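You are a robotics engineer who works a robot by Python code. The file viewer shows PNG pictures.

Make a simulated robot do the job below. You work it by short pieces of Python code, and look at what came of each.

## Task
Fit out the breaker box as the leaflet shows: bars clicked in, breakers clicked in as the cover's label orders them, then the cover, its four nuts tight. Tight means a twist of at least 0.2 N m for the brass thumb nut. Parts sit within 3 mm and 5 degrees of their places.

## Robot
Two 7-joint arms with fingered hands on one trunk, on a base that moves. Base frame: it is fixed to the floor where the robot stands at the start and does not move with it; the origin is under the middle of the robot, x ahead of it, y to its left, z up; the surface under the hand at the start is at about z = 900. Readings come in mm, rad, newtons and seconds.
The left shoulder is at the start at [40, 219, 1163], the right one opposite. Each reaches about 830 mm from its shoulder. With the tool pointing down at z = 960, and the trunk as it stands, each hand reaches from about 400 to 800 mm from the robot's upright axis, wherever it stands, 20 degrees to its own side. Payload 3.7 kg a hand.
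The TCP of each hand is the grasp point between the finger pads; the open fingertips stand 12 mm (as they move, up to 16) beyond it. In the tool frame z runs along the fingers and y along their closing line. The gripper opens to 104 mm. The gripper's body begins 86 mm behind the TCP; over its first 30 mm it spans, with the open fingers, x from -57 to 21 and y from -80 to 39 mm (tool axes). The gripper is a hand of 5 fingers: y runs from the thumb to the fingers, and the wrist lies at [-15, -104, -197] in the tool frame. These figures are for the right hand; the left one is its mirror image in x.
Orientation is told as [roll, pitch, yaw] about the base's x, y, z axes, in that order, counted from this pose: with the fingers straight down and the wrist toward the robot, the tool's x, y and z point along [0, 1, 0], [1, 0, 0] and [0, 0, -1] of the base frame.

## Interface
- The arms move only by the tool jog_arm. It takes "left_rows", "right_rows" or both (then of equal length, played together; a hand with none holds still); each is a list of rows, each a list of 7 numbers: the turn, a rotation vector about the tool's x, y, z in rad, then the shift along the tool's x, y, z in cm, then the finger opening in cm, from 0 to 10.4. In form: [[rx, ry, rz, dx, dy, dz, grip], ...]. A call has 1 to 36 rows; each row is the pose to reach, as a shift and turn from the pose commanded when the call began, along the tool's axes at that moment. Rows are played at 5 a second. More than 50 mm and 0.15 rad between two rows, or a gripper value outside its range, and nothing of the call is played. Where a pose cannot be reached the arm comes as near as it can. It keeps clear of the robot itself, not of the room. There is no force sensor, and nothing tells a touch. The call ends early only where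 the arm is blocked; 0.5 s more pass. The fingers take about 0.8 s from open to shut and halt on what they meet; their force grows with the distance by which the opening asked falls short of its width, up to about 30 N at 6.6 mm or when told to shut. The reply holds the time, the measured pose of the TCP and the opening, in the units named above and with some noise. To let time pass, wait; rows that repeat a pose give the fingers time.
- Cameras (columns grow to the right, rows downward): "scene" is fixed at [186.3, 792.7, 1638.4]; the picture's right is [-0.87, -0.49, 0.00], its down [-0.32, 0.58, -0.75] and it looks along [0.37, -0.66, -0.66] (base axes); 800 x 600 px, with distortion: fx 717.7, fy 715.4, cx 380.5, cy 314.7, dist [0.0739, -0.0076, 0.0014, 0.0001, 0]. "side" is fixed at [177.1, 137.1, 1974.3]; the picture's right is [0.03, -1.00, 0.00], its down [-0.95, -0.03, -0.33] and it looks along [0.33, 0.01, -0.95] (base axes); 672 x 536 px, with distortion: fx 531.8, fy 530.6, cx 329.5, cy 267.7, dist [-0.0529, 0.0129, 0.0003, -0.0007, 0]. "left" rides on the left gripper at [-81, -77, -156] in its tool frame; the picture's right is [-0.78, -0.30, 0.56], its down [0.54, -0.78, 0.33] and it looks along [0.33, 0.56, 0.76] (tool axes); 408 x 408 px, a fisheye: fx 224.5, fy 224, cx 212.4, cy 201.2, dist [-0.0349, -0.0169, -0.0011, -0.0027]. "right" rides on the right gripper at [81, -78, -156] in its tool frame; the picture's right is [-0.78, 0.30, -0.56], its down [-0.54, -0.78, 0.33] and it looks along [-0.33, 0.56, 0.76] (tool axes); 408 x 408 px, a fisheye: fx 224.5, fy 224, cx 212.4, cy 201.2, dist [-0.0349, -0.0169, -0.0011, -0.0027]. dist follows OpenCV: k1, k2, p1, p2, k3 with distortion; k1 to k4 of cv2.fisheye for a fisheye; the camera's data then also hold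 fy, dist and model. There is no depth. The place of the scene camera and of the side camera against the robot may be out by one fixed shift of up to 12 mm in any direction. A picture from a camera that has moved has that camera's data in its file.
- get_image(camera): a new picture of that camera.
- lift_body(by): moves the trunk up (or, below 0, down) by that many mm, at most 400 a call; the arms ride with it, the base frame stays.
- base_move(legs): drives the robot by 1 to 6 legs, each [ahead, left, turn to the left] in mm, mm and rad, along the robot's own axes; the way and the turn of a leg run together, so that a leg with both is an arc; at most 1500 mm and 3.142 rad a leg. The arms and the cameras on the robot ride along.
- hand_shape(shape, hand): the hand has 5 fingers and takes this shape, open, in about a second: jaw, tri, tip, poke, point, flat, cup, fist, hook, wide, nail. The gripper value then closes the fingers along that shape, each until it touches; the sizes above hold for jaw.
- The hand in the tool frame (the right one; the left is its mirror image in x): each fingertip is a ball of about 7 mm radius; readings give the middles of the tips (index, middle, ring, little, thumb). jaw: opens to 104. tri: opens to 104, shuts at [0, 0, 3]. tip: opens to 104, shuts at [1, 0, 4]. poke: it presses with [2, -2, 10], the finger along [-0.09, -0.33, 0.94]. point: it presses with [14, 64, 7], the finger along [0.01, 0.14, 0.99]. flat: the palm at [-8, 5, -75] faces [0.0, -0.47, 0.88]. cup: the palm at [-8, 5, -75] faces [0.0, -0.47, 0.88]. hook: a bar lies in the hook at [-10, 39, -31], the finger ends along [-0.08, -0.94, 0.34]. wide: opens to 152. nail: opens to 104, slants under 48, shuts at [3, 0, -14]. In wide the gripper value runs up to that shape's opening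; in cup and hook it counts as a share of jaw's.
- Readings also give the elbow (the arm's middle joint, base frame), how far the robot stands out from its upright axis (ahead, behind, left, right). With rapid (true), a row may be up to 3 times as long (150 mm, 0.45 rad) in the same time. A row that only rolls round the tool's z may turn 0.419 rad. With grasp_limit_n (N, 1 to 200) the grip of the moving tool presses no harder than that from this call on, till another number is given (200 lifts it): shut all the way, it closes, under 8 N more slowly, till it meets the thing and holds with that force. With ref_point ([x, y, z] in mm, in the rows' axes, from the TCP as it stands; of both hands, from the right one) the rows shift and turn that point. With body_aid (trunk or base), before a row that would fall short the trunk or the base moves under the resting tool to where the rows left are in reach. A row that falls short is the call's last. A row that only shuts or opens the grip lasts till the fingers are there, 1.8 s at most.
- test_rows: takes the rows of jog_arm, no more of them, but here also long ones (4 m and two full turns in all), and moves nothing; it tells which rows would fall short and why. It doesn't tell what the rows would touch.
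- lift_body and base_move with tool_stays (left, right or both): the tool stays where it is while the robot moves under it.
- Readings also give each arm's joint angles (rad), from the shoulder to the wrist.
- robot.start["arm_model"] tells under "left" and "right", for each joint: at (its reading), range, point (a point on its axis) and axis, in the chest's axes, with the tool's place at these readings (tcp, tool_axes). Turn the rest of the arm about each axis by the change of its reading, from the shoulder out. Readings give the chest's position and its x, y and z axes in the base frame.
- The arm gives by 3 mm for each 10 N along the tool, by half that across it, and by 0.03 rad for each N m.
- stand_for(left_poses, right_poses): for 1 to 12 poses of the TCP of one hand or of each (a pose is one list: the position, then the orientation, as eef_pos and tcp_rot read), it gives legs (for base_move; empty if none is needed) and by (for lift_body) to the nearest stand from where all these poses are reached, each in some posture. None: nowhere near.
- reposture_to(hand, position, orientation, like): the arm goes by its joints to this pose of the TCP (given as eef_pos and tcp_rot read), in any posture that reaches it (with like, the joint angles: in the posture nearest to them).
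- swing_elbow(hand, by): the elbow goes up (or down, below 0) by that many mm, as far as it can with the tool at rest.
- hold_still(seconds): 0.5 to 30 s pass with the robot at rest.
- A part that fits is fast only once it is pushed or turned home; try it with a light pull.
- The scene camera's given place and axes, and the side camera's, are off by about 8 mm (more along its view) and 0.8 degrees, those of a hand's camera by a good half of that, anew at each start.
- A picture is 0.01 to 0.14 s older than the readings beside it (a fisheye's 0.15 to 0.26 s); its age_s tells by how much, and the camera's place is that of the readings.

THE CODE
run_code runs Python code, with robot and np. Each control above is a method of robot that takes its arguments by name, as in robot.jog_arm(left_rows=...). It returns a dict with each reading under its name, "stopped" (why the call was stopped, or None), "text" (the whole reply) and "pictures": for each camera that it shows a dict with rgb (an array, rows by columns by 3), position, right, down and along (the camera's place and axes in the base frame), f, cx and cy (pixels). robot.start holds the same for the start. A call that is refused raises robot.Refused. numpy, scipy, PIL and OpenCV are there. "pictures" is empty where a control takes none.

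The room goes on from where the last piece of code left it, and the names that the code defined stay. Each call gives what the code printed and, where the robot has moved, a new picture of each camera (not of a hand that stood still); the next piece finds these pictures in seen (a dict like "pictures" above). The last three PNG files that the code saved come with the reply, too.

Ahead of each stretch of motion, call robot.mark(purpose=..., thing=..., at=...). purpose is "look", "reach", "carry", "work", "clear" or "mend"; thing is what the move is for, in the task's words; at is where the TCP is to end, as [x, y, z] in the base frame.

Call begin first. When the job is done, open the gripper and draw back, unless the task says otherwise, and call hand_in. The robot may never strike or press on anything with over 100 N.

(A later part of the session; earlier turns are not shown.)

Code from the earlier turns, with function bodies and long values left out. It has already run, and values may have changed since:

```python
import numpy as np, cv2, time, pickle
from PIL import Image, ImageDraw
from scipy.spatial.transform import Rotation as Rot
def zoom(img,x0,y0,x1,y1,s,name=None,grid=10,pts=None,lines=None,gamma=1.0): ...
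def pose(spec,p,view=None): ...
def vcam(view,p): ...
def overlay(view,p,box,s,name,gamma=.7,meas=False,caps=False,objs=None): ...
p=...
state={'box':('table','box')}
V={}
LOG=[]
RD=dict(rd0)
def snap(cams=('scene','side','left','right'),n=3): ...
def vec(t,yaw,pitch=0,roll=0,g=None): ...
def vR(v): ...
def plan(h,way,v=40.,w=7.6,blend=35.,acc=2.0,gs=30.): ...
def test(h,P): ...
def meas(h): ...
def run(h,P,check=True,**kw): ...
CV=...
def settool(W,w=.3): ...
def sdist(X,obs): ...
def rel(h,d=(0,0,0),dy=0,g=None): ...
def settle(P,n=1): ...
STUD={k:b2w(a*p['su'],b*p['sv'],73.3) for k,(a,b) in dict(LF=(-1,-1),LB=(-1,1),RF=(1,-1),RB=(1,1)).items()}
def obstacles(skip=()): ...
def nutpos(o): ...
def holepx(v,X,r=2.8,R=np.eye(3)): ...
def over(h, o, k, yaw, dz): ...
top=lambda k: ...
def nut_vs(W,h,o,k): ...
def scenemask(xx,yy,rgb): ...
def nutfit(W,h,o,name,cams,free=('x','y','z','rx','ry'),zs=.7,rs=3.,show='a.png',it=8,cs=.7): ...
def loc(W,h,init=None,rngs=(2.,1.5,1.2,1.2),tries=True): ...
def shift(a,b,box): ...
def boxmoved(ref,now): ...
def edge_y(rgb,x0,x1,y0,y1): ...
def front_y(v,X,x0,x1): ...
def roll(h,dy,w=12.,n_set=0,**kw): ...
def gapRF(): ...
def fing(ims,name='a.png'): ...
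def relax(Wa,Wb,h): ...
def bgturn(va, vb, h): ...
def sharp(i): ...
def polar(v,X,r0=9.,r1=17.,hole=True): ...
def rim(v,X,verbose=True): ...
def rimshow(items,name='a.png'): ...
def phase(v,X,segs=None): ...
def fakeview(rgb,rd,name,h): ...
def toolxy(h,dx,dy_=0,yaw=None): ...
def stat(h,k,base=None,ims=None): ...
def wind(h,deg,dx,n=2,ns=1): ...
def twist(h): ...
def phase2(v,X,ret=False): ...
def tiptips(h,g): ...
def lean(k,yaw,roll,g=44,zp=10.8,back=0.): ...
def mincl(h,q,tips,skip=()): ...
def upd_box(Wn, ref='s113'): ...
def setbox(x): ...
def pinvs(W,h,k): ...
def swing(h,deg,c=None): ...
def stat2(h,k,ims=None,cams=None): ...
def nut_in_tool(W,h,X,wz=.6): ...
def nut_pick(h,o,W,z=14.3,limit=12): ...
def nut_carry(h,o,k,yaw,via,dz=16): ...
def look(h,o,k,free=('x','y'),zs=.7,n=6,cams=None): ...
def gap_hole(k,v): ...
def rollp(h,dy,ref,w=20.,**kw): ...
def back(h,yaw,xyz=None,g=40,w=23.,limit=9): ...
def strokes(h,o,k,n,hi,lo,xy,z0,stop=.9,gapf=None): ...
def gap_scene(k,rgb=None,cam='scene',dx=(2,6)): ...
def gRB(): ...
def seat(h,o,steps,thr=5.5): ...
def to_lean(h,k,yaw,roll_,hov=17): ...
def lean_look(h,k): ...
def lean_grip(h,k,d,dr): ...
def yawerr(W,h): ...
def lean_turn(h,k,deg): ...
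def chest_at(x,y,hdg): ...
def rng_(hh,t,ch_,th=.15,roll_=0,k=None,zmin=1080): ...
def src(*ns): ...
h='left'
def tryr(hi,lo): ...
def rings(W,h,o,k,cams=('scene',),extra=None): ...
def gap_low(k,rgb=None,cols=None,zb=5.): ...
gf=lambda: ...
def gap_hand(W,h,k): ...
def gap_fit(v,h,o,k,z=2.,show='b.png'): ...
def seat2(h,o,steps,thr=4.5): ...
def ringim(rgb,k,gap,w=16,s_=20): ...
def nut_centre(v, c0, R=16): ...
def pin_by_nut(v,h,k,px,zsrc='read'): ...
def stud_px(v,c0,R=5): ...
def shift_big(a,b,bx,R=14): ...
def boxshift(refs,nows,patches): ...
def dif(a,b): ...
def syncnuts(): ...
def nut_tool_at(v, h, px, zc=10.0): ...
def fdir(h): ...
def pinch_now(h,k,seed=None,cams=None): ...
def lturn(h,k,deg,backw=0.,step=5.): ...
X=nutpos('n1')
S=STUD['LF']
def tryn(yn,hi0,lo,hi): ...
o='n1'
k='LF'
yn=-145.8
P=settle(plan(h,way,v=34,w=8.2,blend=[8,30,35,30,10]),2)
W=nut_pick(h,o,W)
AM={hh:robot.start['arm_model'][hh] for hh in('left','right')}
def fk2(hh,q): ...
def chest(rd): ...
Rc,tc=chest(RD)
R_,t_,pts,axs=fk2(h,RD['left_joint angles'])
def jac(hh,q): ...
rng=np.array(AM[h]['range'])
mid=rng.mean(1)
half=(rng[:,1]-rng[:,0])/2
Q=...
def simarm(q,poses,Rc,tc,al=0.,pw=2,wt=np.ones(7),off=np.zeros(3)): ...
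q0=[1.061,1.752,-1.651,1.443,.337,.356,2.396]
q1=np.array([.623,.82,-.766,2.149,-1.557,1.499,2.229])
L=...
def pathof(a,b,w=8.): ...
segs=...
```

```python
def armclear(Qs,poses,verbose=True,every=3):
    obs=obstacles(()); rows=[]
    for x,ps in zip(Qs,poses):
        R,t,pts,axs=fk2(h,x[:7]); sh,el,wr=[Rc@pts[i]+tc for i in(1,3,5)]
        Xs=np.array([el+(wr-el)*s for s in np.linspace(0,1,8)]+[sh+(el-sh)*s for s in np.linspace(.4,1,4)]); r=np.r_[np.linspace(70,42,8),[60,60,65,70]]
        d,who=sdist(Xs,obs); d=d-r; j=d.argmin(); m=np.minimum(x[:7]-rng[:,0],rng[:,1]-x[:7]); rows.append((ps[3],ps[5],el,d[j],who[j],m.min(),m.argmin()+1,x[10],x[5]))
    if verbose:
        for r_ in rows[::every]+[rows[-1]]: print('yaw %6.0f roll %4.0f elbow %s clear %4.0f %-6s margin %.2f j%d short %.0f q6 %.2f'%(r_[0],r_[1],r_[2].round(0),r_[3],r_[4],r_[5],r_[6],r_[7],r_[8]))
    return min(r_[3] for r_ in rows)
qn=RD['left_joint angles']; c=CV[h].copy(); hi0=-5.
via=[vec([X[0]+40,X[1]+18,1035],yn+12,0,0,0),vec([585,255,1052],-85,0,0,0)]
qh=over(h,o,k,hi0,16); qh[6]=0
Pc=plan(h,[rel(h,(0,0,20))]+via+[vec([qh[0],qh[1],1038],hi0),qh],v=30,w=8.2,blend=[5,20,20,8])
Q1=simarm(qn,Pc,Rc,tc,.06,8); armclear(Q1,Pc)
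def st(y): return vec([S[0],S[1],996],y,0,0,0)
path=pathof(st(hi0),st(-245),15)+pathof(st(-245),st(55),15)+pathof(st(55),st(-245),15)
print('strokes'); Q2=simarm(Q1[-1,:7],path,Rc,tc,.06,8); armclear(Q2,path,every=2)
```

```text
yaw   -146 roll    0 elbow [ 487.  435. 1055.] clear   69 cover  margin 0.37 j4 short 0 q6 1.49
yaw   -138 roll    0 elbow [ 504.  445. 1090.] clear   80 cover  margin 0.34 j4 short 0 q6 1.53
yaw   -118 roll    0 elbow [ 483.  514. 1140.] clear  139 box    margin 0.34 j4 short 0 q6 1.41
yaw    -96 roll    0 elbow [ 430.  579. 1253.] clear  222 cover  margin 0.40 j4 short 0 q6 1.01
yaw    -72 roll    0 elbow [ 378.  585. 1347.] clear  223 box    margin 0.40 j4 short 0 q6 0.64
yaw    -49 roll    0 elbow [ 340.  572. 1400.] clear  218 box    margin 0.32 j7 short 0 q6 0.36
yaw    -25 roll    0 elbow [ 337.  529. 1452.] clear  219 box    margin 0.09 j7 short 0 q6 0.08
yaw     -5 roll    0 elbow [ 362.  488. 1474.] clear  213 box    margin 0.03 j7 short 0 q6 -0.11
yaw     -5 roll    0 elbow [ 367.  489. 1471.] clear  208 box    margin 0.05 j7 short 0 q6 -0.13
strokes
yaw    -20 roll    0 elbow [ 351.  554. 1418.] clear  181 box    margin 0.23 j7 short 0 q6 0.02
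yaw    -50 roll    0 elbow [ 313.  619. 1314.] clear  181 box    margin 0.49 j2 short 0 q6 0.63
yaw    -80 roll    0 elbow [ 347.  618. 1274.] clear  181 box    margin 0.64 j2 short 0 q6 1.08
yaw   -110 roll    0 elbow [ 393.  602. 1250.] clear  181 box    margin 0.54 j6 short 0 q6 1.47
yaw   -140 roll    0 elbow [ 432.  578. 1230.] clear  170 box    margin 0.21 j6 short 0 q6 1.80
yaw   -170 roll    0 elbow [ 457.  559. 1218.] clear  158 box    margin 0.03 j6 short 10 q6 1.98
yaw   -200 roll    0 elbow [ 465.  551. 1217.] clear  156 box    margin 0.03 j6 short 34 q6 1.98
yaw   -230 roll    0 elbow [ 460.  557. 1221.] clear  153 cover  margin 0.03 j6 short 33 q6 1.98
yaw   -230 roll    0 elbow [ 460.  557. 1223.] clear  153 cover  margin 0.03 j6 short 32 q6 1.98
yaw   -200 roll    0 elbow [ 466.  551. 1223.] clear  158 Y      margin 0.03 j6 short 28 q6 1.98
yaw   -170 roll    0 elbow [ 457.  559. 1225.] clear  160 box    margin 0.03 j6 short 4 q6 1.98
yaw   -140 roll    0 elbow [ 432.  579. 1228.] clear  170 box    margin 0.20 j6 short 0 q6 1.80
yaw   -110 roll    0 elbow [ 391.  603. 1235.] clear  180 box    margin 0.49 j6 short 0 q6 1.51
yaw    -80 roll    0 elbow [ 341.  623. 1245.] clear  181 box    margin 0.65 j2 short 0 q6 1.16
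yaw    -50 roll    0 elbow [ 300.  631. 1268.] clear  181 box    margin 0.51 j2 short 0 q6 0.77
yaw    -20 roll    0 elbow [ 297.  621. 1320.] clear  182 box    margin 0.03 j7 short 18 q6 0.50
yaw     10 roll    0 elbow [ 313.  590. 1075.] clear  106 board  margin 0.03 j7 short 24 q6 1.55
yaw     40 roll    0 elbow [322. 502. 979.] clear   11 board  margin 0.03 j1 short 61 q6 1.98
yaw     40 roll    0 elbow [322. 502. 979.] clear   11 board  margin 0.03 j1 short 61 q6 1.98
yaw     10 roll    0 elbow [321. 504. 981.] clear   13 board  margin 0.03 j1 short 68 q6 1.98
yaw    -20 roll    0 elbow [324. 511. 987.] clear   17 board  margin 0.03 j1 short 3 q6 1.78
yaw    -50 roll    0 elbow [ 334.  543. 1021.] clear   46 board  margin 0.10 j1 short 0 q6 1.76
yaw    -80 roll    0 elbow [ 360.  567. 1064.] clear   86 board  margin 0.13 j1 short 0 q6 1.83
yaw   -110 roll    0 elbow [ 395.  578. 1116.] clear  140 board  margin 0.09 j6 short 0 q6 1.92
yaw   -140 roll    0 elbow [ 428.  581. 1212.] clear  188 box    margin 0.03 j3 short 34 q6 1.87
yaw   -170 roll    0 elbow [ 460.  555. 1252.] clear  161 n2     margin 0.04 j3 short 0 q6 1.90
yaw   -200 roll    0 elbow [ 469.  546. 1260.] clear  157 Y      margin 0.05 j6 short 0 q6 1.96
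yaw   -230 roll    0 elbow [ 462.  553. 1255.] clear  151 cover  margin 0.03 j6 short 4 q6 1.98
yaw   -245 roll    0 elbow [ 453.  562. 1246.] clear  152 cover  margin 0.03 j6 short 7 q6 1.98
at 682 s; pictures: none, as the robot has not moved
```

```python
def selfmotion(q,x,n=45,ds=.07):
    q=simarm(q,[x],Rc,tc,0.)[-1,:7]; Rd=Rc.T@vR(x); td=Rc.T@(x[:3]-tc); out=[]
    def proj(q):
        for it in range(5):
            R,t,pts,axs=fk2(h,q); J=np.vstack([np.cross(axs,t-pts).T/300,axs.T]); q=q+np.linalg.pinv(J)@np.r_[(td-t)/300,Rot.from_matrix(Rd@R.T).as_rotvec()]
        return q,np.linalg.svd(J)[2][-1],Rc@pts[3]+tc
    q,n0,el=proj(q); out=[(q,el)]
    for sg in(1,-1):
        qq=q.copy(); nn=n0*sg
        for i in range(n):
            qq,n1,el=proj(qq+nn*ds); nn=n1*np.sign(n1@nn); out.append((qq,el))
    return out
def best(q,x):
    o_=selfmotion(q,x); m=np.array([np.minimum(a-rng[:,0],rng[:,1]-a).min() for a,e in o_]); j=m.argmax(); ok=[e[2] for (a,e),mm in zip(o_,m) if mm>.05]
    return o_[j][0],o_[j][1],m[j],(min(ok),max(ok)) if ok else None
qq=Q1[12,:7]
for y in range(-30,-281,-20):
    qq,el,m,zr=best(qq,st(y)); print(y,qq.round(2),el.round(0),'margin %.2f'%m,None if zr is None else np.round(zr))
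print('lean'); qq=Q1[12,:7]; qq=simarm(qq,pathof(st(-70),lean('LF',-50,-55,0)),Rc,tc,.06,8)[-1,:7]
for y in range(-50,41,10):
    qq,el,m,zr=best(qq,lean('LF',y,-55,0)); print(y,qq.round(2),el.round(0),'margin %.2f'%m,None if zr is None else np.round(zr),mincl(h,lean('LF',y,-55,0),tiptips(h,42),skip=('n1',)))
```

```text
-30 [ 0.52  2.19 -1.22  2.01 -0.82  0.23  2.62] [ 327.  588. 1381.] margin 0.37 [1056. 1454.]
-50 [ 1.31  2.06 -1.56  1.86 -1.09  0.79  2.42] [ 299.  632. 1264.] margin 0.51 [1016. 1440.]
-70 [ 1.35  1.97 -1.57  1.7  -0.91  1.02  1.99] [ 325.  627. 1253.] margin 0.60 [1038. 1424.]
-90 [ 1.39  1.86 -1.58  1.55 -0.86  1.28  1.67] [ 358.  618. 1242.] margin 0.71 [1073. 1408.]
-110 [ 0.27  1.87 -0.79  1.42 -0.52  1.32  1.17] [ 409.  582. 1310.] margin 0.68 [1108. 1393.]
-130 [-0.29  1.98 -0.45  1.33 -0.38  1.43  0.78] [ 451.  539. 1338.] margin 0.57 [1199. 1382.]
-150 [-0.51  2.06 -0.31  1.3  -0.43  1.53  0.51] [ 474.  510. 1346.] margin 0.48 [1231. 1378.]
-170 [-0.61  2.13 -0.23  1.32 -0.54  1.56  0.27] [ 488.  487. 1353.] margin 0.44 [1241. 1381.]
-190 [-0.62  2.15 -0.16  1.4  -0.74  1.58  0.09] [ 490.  482. 1357.] margin 0.42 [1256. 1391.]
-210 [-0.58  2.12 -0.09  1.52 -0.99  1.59 -0.04] [ 485.  489. 1356.] margin 0.42 [1266. 1404.]
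-230 [-0.51  2.11 -0.08  1.67 -1.21  1.56 -0.2 ] [ 477.  496. 1360.] margin 0.44 [1266. 1416.]
-250 [-0.41  2.08 -0.13  1.83 -1.44  1.53 -0.35] [ 465.  511. 1361.] margin 0.47 [1259. 1428.]
-270 [-0.24  2.04 -0.25  1.99 -1.68  1.48 -0.53] [ 447.  530. 1360.] margin 0.52 [1235. 1442.]
lean
-50 [ 1.52  1.56 -2.14  0.87 -0.14  1.64  2.18] [ 437.  575. 1218.] margin 0.37 [1096. 1220.] (np.float64(8.405361819214708), 'ring1-cover')
-40 [ 0.8   1.68 -1.52  1.04 -0.    1.44  2.19] [ 413.  591. 1240.] margin 0.56 [1079. 1289.] (np.float64(13.746651589379816), 'ring2-cover')
-30 [ 1.11  1.79 -1.8   1.21  0.01  1.25  2.25] [ 379.  609. 1248.] margin 0.75 [1043. 1310.] (np.float64(18.513093621939145), 'mid2-cover')
-20 [ 0.64  1.88 -1.57  1.37  0.36  1.09  2.08] [ 377.  603. 1291.] margin 0.69 [1072. 1328.] (np.float64(19.638573593829967), 'thumb2-cover')
-10 [ 0.53  1.96 -1.57  1.53  0.61  0.96  1.95] [ 369.  600. 1317.] margin 0.61 [1122. 1345.] (np.float64(11.96651586911696), 'idx3-cover')
0 [ 0.41  2.02 -1.56  1.68  0.92  0.87  1.76] [ 368.  592. 1341.] margin 0.54 [1165. 1360.] (np.float64(11.996434958503986), 'idx3-cover')
10 [ 0.36  2.07 -1.58  1.83  1.22  0.8   1.56] [ 365.  586. 1357.] margin 0.49 [1196. 1371.] (np.float64(13.096332383838874), 'idx3-cover')
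20 [ 0.3   2.11 -1.57  1.97  1.55  0.79  1.33] [ 365.  580. 1369.] margin 0.46 [1220. 1380.] (np.float64(15.205907246158365), 'idx3-cover')
30 [-0.07  2.14 -1.39  2.1   1.93  1.    1.19] [ 411.  544. 1385.] margin 0.42 [1235. 1386.] (np.float64(23.373010155117157), 'thumb2-cover')
40 [-0.26  2.18 -1.27  2.21  2.21  1.14  1.12] [ 436.  521. 1388.] margin 0.30 [1246. 1388.] (np.float64(22.33237574083971), 'thumb2-cover')
at 682 s; pictures: none, as the robot has not moved
```

```python
hi,lo=-46.,-286.
via=[vec([X[0]+40,X[1]+18,1035],yn+10),vec([570,265,1050],-96)]
Pt=[rel(h,(0,0,20)),vec([X[0]+40,X[1]+18,1035],yn+10,g=0),vec([570,265,1050],-96,g=0),vec([S[0],S[1],1035],hi,g=0)]+[st(y) for y in np.linspace(hi,lo,9)]+[st(y) for y in np.linspace(lo,hi,9)[1:]]+[st(y) for y in np.linspace(hi,hi-100,3)[1:]]
print(test(h,np.array(Pt)))
P=nut_carry(h,o,k,hi,via); print(len(P)); Q1=simarm(RD['left_joint angles'],P,Rc,tc,.06,8); armclear(Q1,P)
assert twist(h)[1]>32 and abs(twist(h)[0])<6
```

```text
every row is in reach
clear(25 rows): HELD-board 1.1@0, thumb3-board 4.0@0, idx3-board 4.7@0
every row is in reach
t 683.4 left 4 rows; cmd [ 415.9  105.4  943.4 -145.8    0.     0.     0. ] err [ 0.53  0.08 -1.43  0.1   0.29  0.23] grip 23.1 trunk 1228.3
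["left joints allow a turn about the tool's z of: [3.665, -0.873]"]
(-0.3, 36.1) [[-0.4, 16.3, 3.9], [7.8, -2.0, -57.9], [25.3, -5.9, -63.2], [36.8, -6.1, -70.4], [-0.2, -19.8, 3.6]]
21
yaw   -145 roll    0 elbow [ 493.  434. 1062.] clear   68 cover  margin 0.35 j4 short 0 q6 1.51
yaw   -137 roll    0 elbow [ 509.  446. 1099.] clear   84 cover  margin 0.35 j4 short 0 q6 1.56
yaw   -119 roll    0 elbow [ 472.  532. 1156.] clear  158 box    margin 0.36 j4 short 0 q6 1.39
yaw   -100 roll    0 elbow [ 416.  582. 1294.] clear  221 B2     margin 0.44 j4 short 0 q6 0.97
yaw    -78 roll    0 elbow [ 359.  590. 1354.] clear  209 box    margin 0.48 j4 short 0 q6 0.74
yaw    -57 roll    0 elbow [ 322.  593. 1373.] clear  212 box    margin 0.39 j2 short 0 q6 0.61
yaw    -46 roll    0 elbow [ 317.  594. 1374.] clear  207 box    margin 0.37 j2 short 0 q6 0.52
yaw    -46 roll    0 elbow [ 318.  594. 1374.] clear  207 box    margin 0.37 j2 short 0 q6 0.52
at 683 s; pictures: scene, left, side
```

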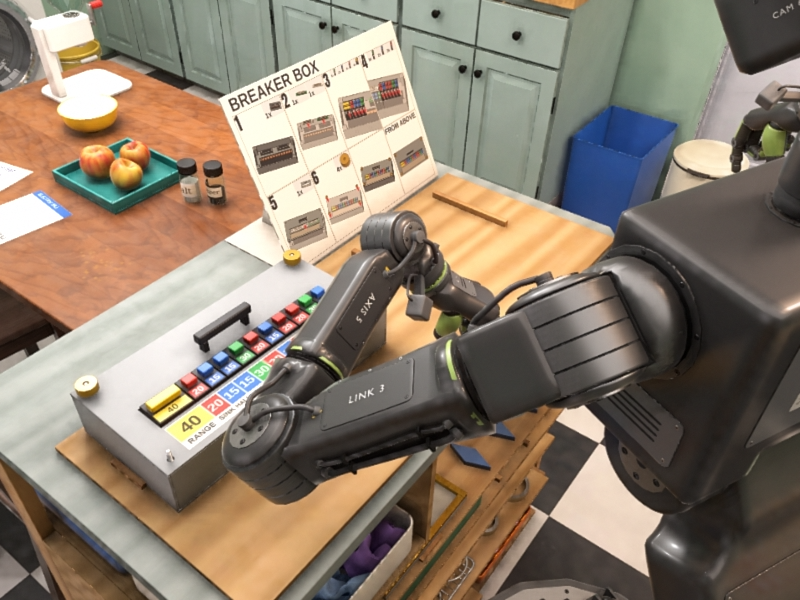

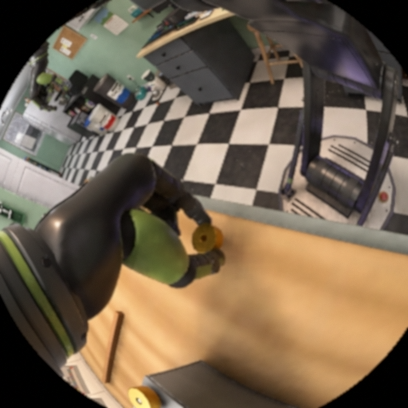

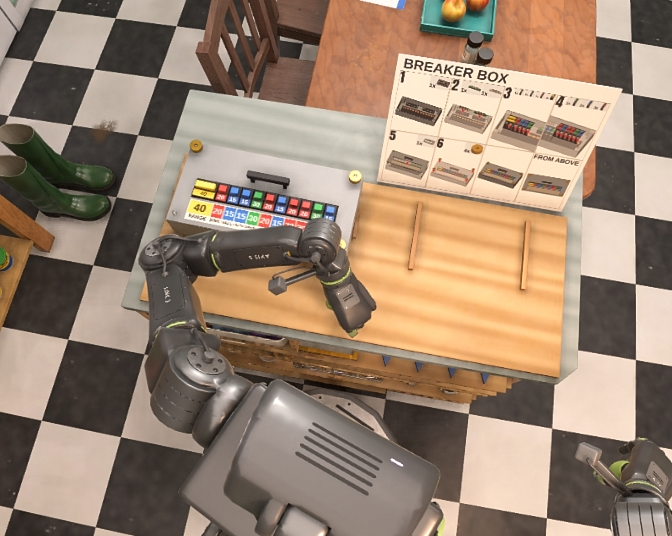

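```python
run(h,P); print(twist(h),RD['left_fingertips'],RD['left_joint angles'],RD['left_elbow'])
W,E,d=look(h,o,k)
Image.fromarray(overlay(W[h],p,(140,60,408,328),5,None)).save('c.png')
```

```text
t 688.4 left 21 rows; cmd [ 626.1  456.8 1026.3  -46.     0.     0.     0. ] err [ 3.63  0.51 -1.55  0.11  0.   -0.06] grip 23.1 trunk 1228.9
["left joints allow a turn about the tool's z of: [1.92, -0.873]"]
(-0.3, 36.1) [[-0.4, 16.3, 3.9], [7.8, -2.0, -57.9], [25.3, -5.9, -63.2], [36.8, -6.1, -70.4], [-0.2, -19.8, 3.6]] [0.625, 2.19, -1.18, 1.913, -0.569, 0.52, 2.169] [319.0, 598.9, 1373.3]
s211
loc score 264 N 333 e 0.43 actual-cmd [ 0.31  1.08 -0.17  0.22 -0.22  0.2 ] -read [-3.32  0.56  1.37  0.11 -0.22  0.26] sd [0.37 0.27 0.36]
pfit it 5 last 0.03 [('left', 766, 12.7)] x=-3.01(0.15) y=-0.97(0.13)
n1 base - stud top [ 1.12  1.97 15.83] tilt [-0.3  0. ]
at 688 s; pictures: scene, left, side, b.png, a.png, c.png
```

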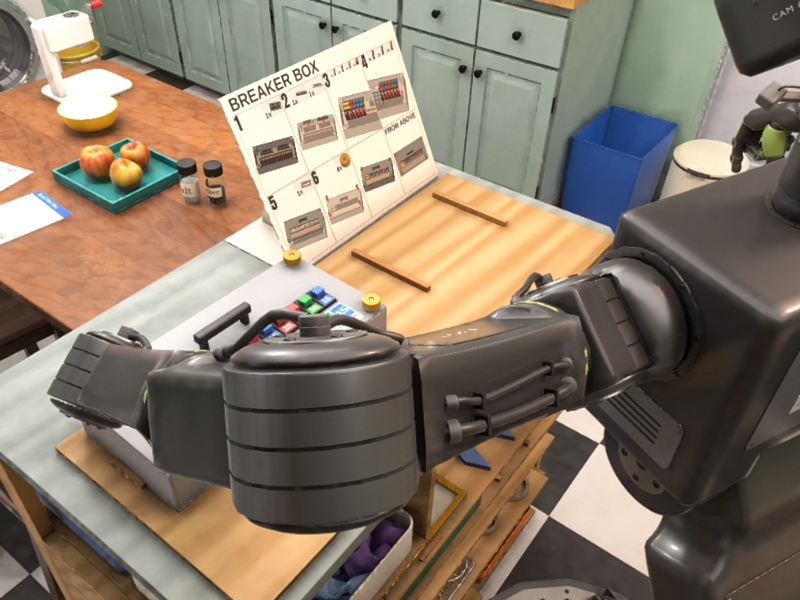

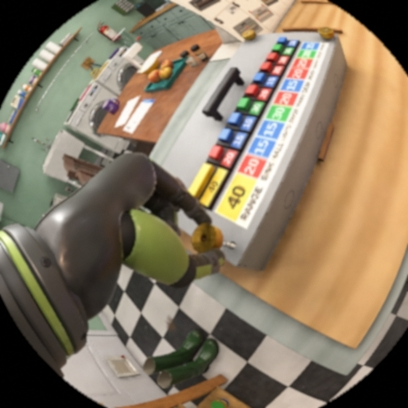

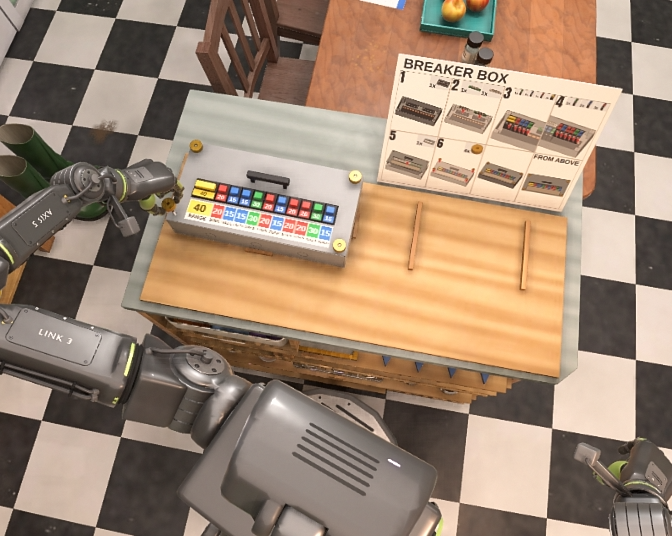

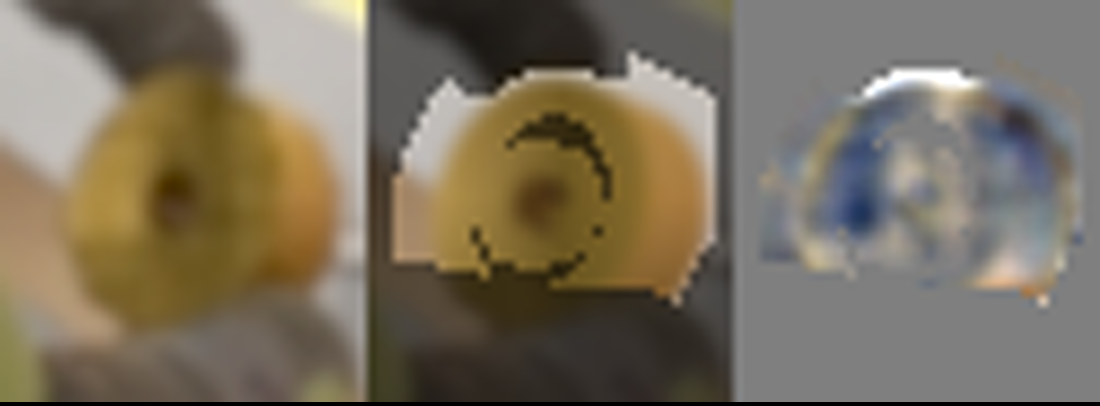

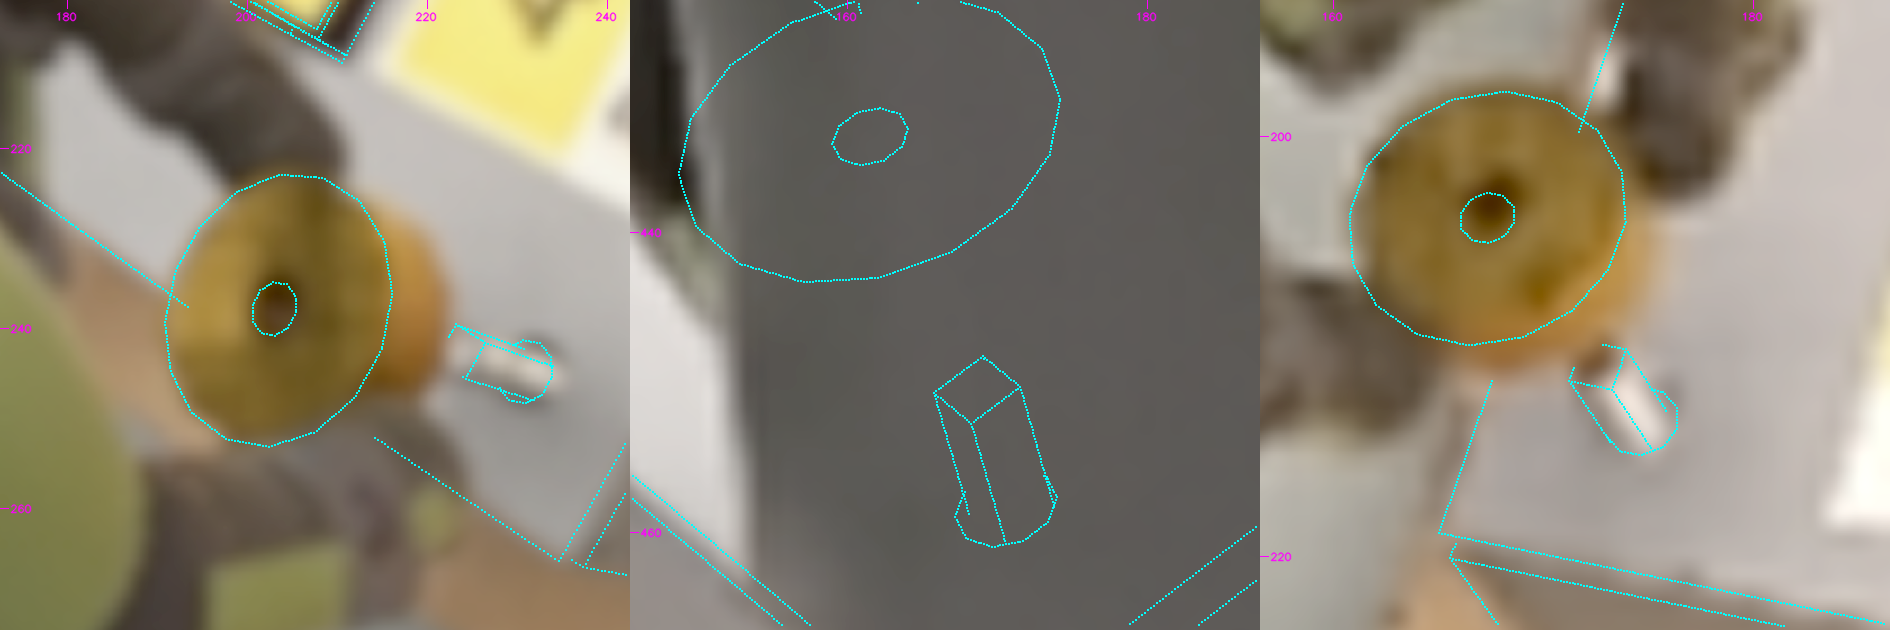

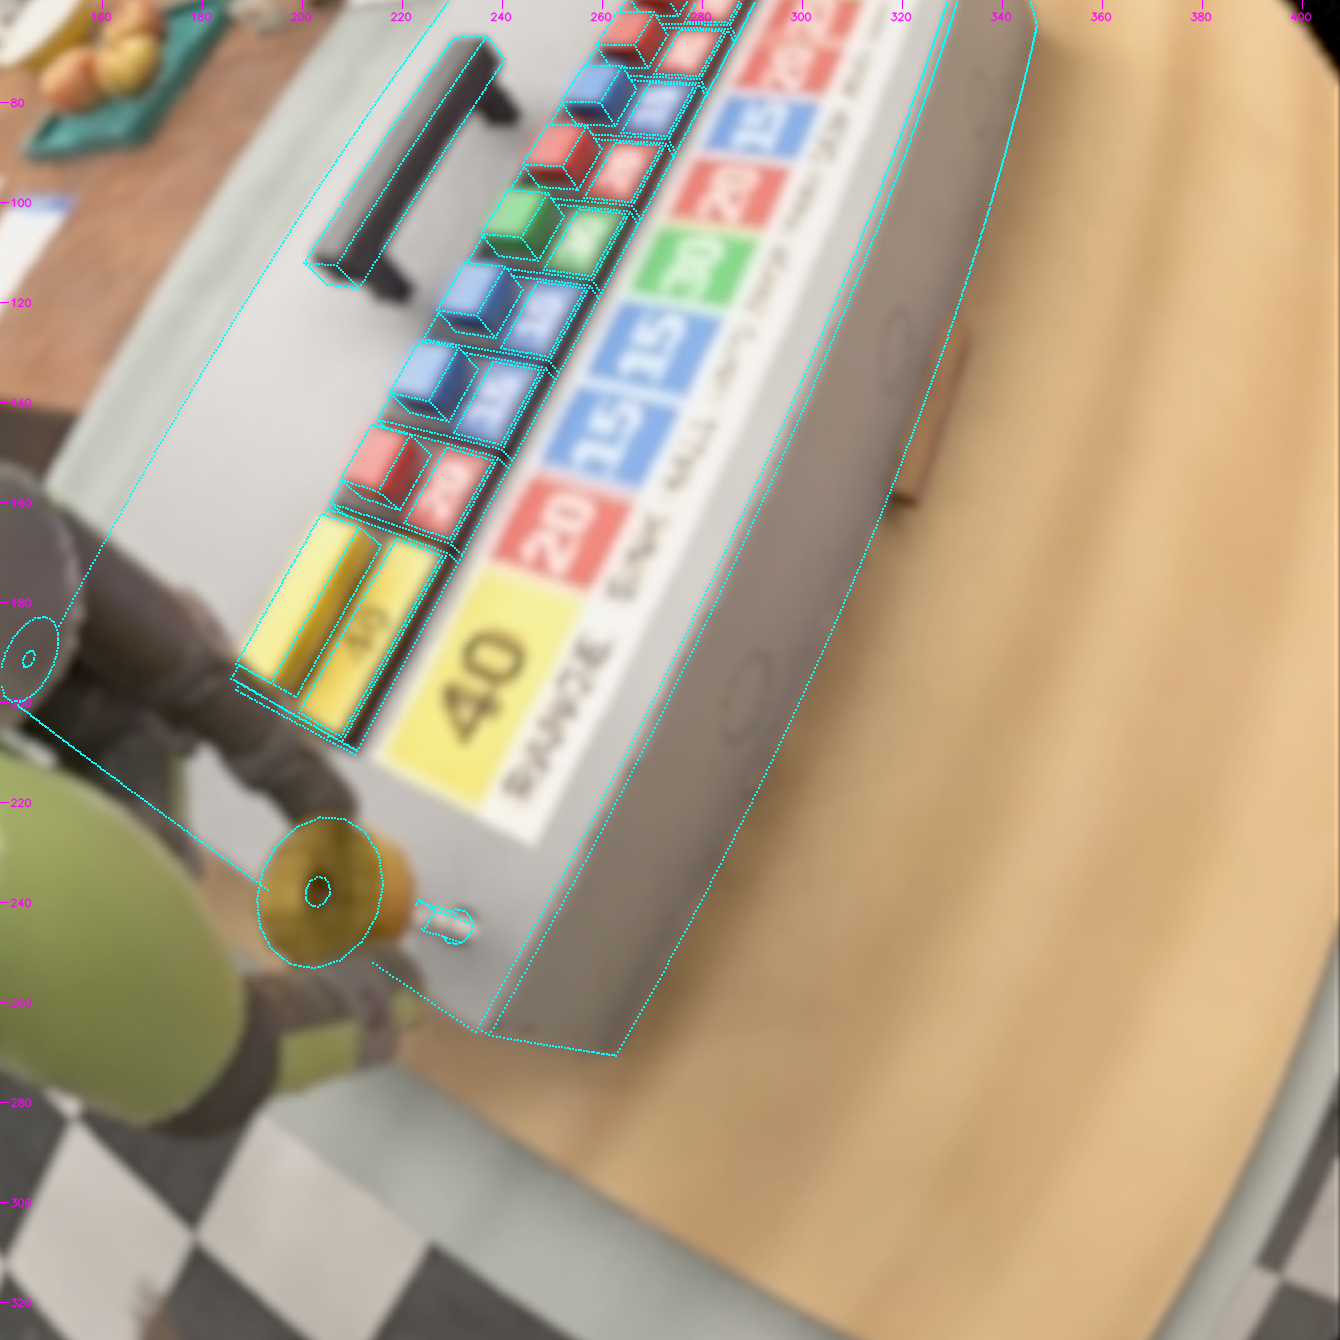

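```python
print(holepx(W[h],pose(state[o],p,W[h])[1]+[0,0,15.1]),holepx(V['s210left'],nutpos(o)+[0,0,15.1]))
keepH=state[o]
Ph=nutfit(W,h,o,'n1HT',(h,'side'),free=('x','y','z','rx','ry'),zs=.7,rs=3.,show='a.png',cs=.8); d2,R=nut_vs(W,h,o,k)
Ph=nutfit(W,h,o,'n1HU',(h,),free=('x','y','rx','ry'),zs=.7,rs=4.,show='b.png',cs=.8); d3,R=nut_vs(W,h,o,k)
Image.fromarray(np.hstack([zoom(V[s]['rgb'],180,212,235,267,11,None,gamma=.8) for s in('s173left','s210left','s211left')])).save('c.png')
```

```text
[204.36 237.15] [203.95 237.16]
pfit it 7 last 0.07 [('left', 699, 11.9), ('side', 291, 19.7)] x=-3.67(0.36) y=-0.75(0.38) z=-15.30(0.42) rx=-1.56(1.54) ry=0.19(1.26)
n1 base - stud top [ 1.76  2.27 15.24] tilt [ 0.7 -1.2]
pfit it 7 last 0.54 [('left', 683, 11.4)] x=-3.50(0.29) y=-0.71(0.28) rx=-0.34(1.23) ry=0.47(1.27)
n1 base - stud top [ 1.67  2.13 15.24] tilt [-0.4 -0.5]
at 688 s; pictures: a.png, b.png, c.png
```

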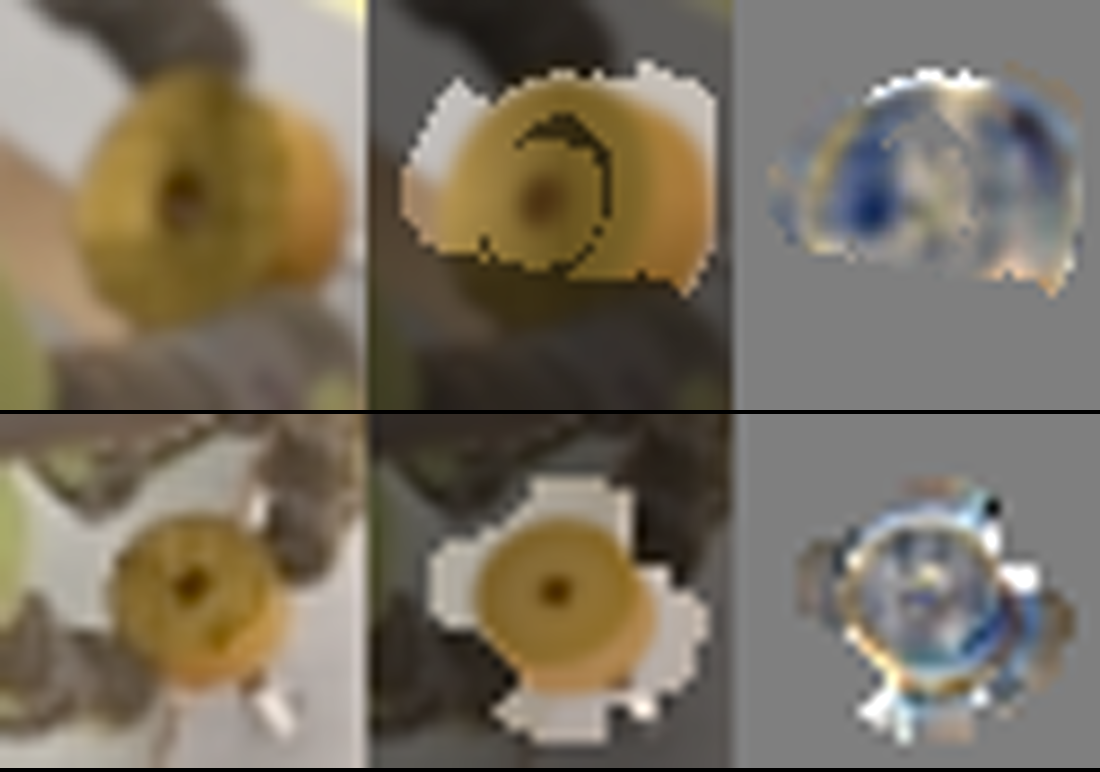

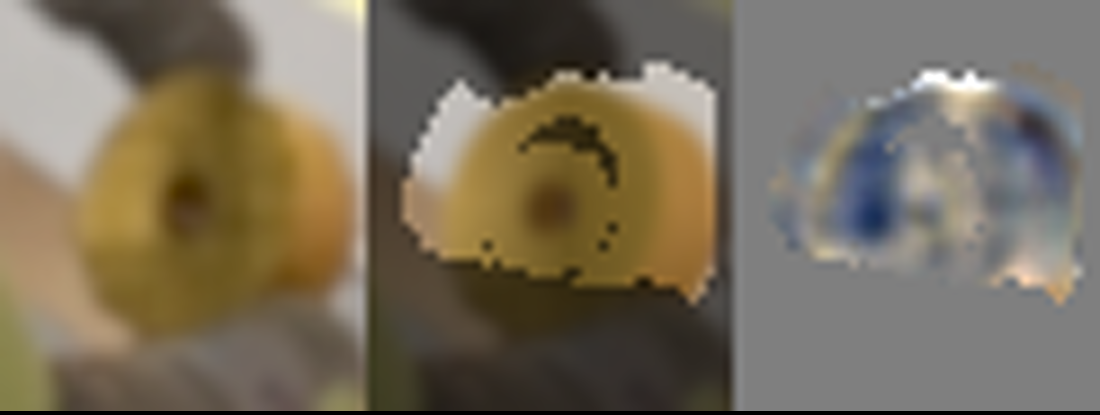

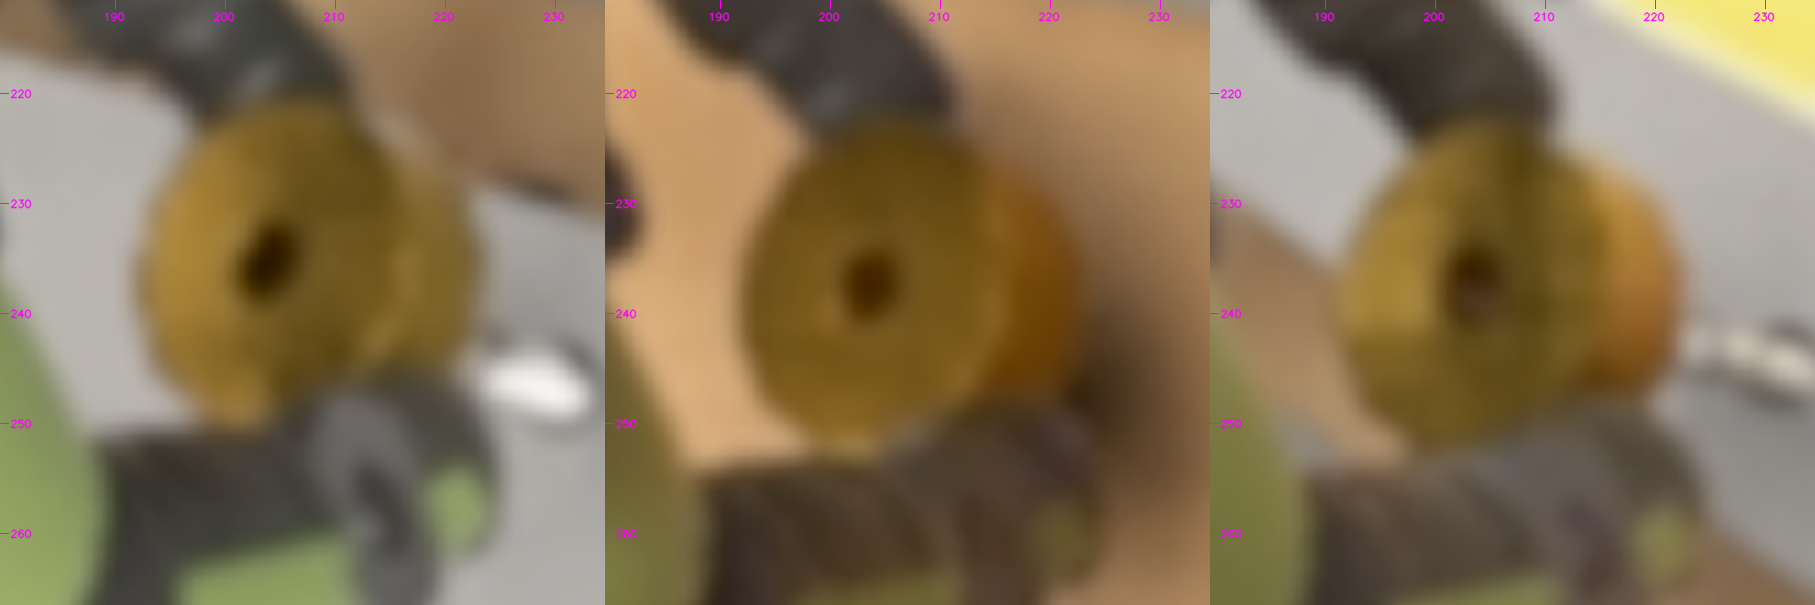

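```python
state[o]=('hand','n1HF',h)
for kk,a in zip(('x','y','z','a','rx','ry'),(-2.3,-.7,-14.7,0,0,0)): p['n1HF.'+kk]=a
def look2(h,o,k):
    W=snap((h,'side'),n=8); settool(W); E=loc(W,h); d,R=nut_vs(W,h,o,k); v=W[h]; print('bore px',holepx(v,pose(state[o],p,v)[1]+[0,0,15.1]).round(2),'model',vcam(v,p).proj(pose(state[o],p,v)[1]+[0,0,15.1]).round(2))
    x,y=np.round(vcam(W['side'],p).proj(STUD[k]+[0,0,22])).astype(int)
    Image.fromarray(np.hstack([overlay(v,p,(180,210,245,275),11,None),overlay(W['side'],p,(x-14,y-14,x+15,y+15),25,None)[:715]])).save('a.png'); return W,E,d
q=rel(h,[-1.1,-1.15,-15.83+2.3]); q1=rel(h,[-1.1,-1.15,-5.])
run(h,settle(plan(h,[q1,q],v=7,blend=2),2)); print(twist(h),RD['left_fingertips'])
W,E,d=look2(h,o,k)
```

```text
t 689.9 left 7 rows; cmd [ 625.   455.6 1012.8  -46.     0.     0.     0. ] err [ 0.73 -0.44 -0.82  0.11  0.   -0.06] grip 21.9 trunk 1228.9
["left joints allow a turn about the tool's z of: [1.92, -1.047]"]
(-0.3, 36.1) [[-0.4, 16.3, 3.9], [7.8, -2.0, -57.9], [25.4, -4.4, -64.7], [36.8, -6.1, -70.4], [-0.2, -19.8, 3.6]]
s212
loc score 273 N 331 e 0.38 actual-cmd [-0.22 -0.19  0.18  0.25 -0.13  0.06] -read [-0.94  0.25  1.    0.14 -0.13  0.12] sd [0.34 0.26 0.33]
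n1 base - stud top [-0.86 -1.14  2.65] tilt [-0.1  0. ]
bore px [204.41 237.38] model [203.43 237.07]
at 690 s; pictures: scene, left, side, a.png
```

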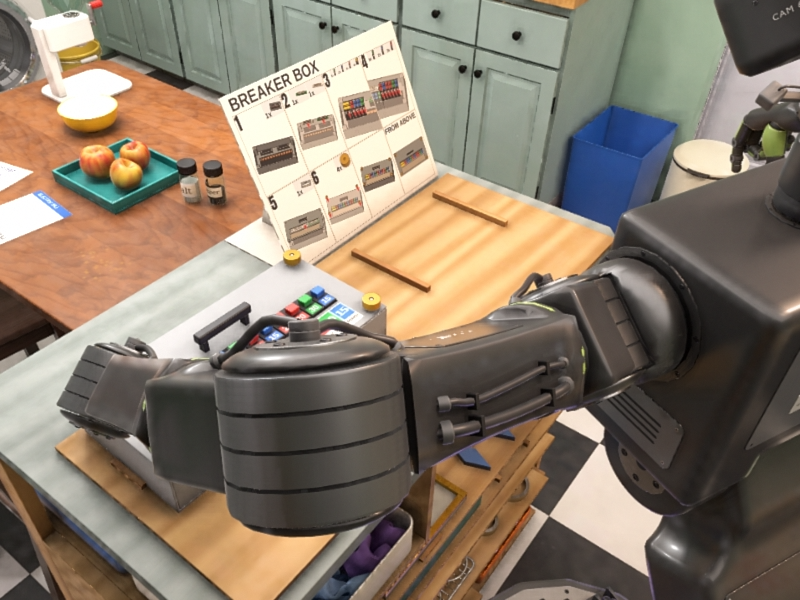

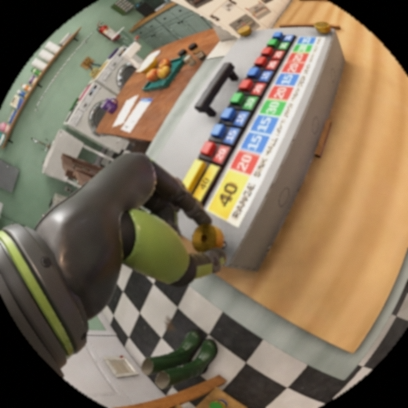

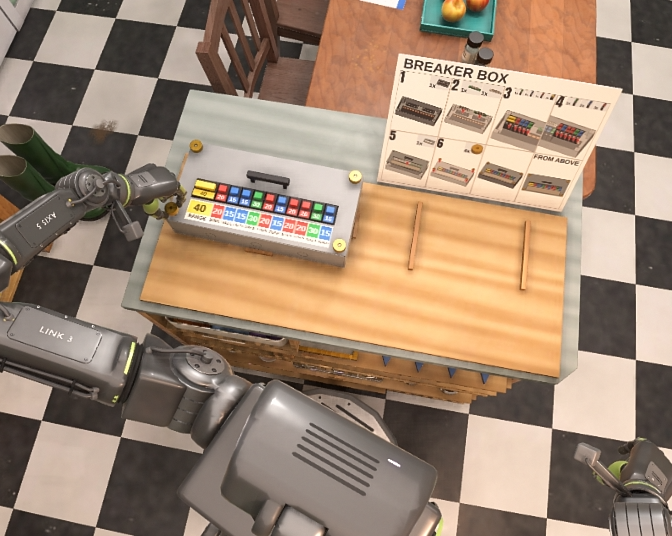

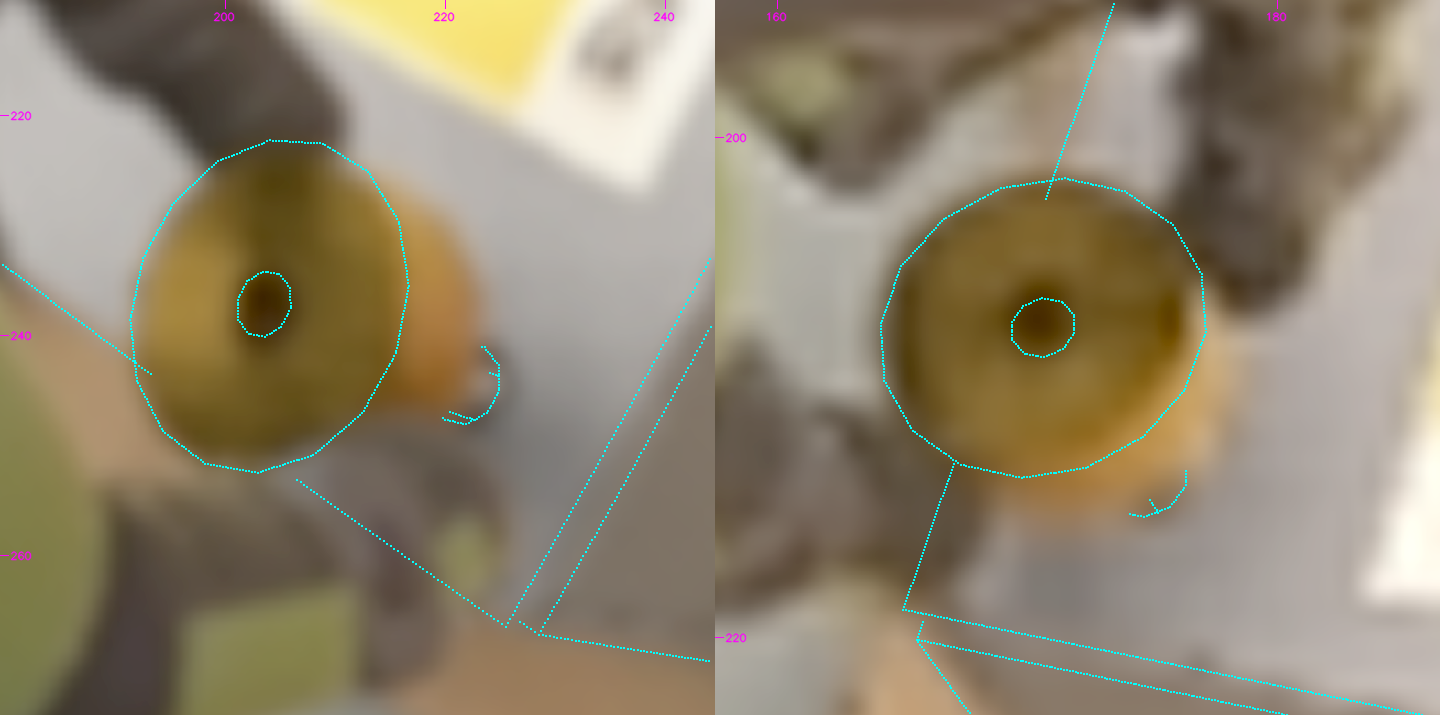

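```python
q=rel(h,[.9,1.15,-1.0]); run(h,[q,q,q])
W,E,d=look2(h,o,k)
if np.hypot(*d[:2])<.6:
    q=rel(h,[-d[0]*.5,-d[1]*.5,-d[2]-3.5]); run(h,settle(plan(h,[q],v=2.5),2)); print(twist(h),RD['left_fingertips'])
    W,E,d=look2(h,o,k)
```

```text
t 690.6 left 3 rows; cmd [ 625.9  456.8 1011.8  -46.     0.     0.     0. ] err [ 0.93 -0.99 -1.22  0.11  0.   -0.06] grip 21.9 trunk 1228.9
["left joints allow a turn about the tool's z of: [1.92, -1.047]"]
s213
loc score 277 N 336 e 0.39 actual-cmd [-0.46 -0.44 -0.06  0.2  -0.12  0.03] -read [-1.39  0.54  1.16  0.1  -0.12  0.09] sd [0.33 0.24 0.31]
n1 base - stud top [-0.21 -0.25  1.41] tilt [-0.1  0.1]
bore px [204.34 237.37] model [203.43 237.07]
t 692.1 left 7 rows; cmd [ 626.   456.9 1006.9  -46.     0.     0.     0. ] err [ 1.12 -0.01 -0.9   0.11  0.   -0.06] grip 22.0 trunk 1228.9
["left joints allow a turn about the tool's z of: [1.92, -1.047]"]
(-1.0, 35.5) [[-0.4, 16.3, 3.9], [7.8, -2.0, -57.9], [25.4, -4.4, -64.7], [36.8, -6.1, -70.4], [0.2, -19.2, 2.2]]
s214
loc score 277 N 348 e 0.42 actual-cmd [ 0.1  -0.62 -0.51  0.21 -0.1  -0.01] -read [-1.02 -0.61  0.39  0.1  -0.1   0.04] sd [0.33 0.26 0.31]
n1 base - stud top [ 0.45 -0.3  -3.96] tilt [-0.1  0.1]
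bore px [203.65 237.54] model [203.44 237.07]
at 692 s; pictures: scene, left, side, a.png
```

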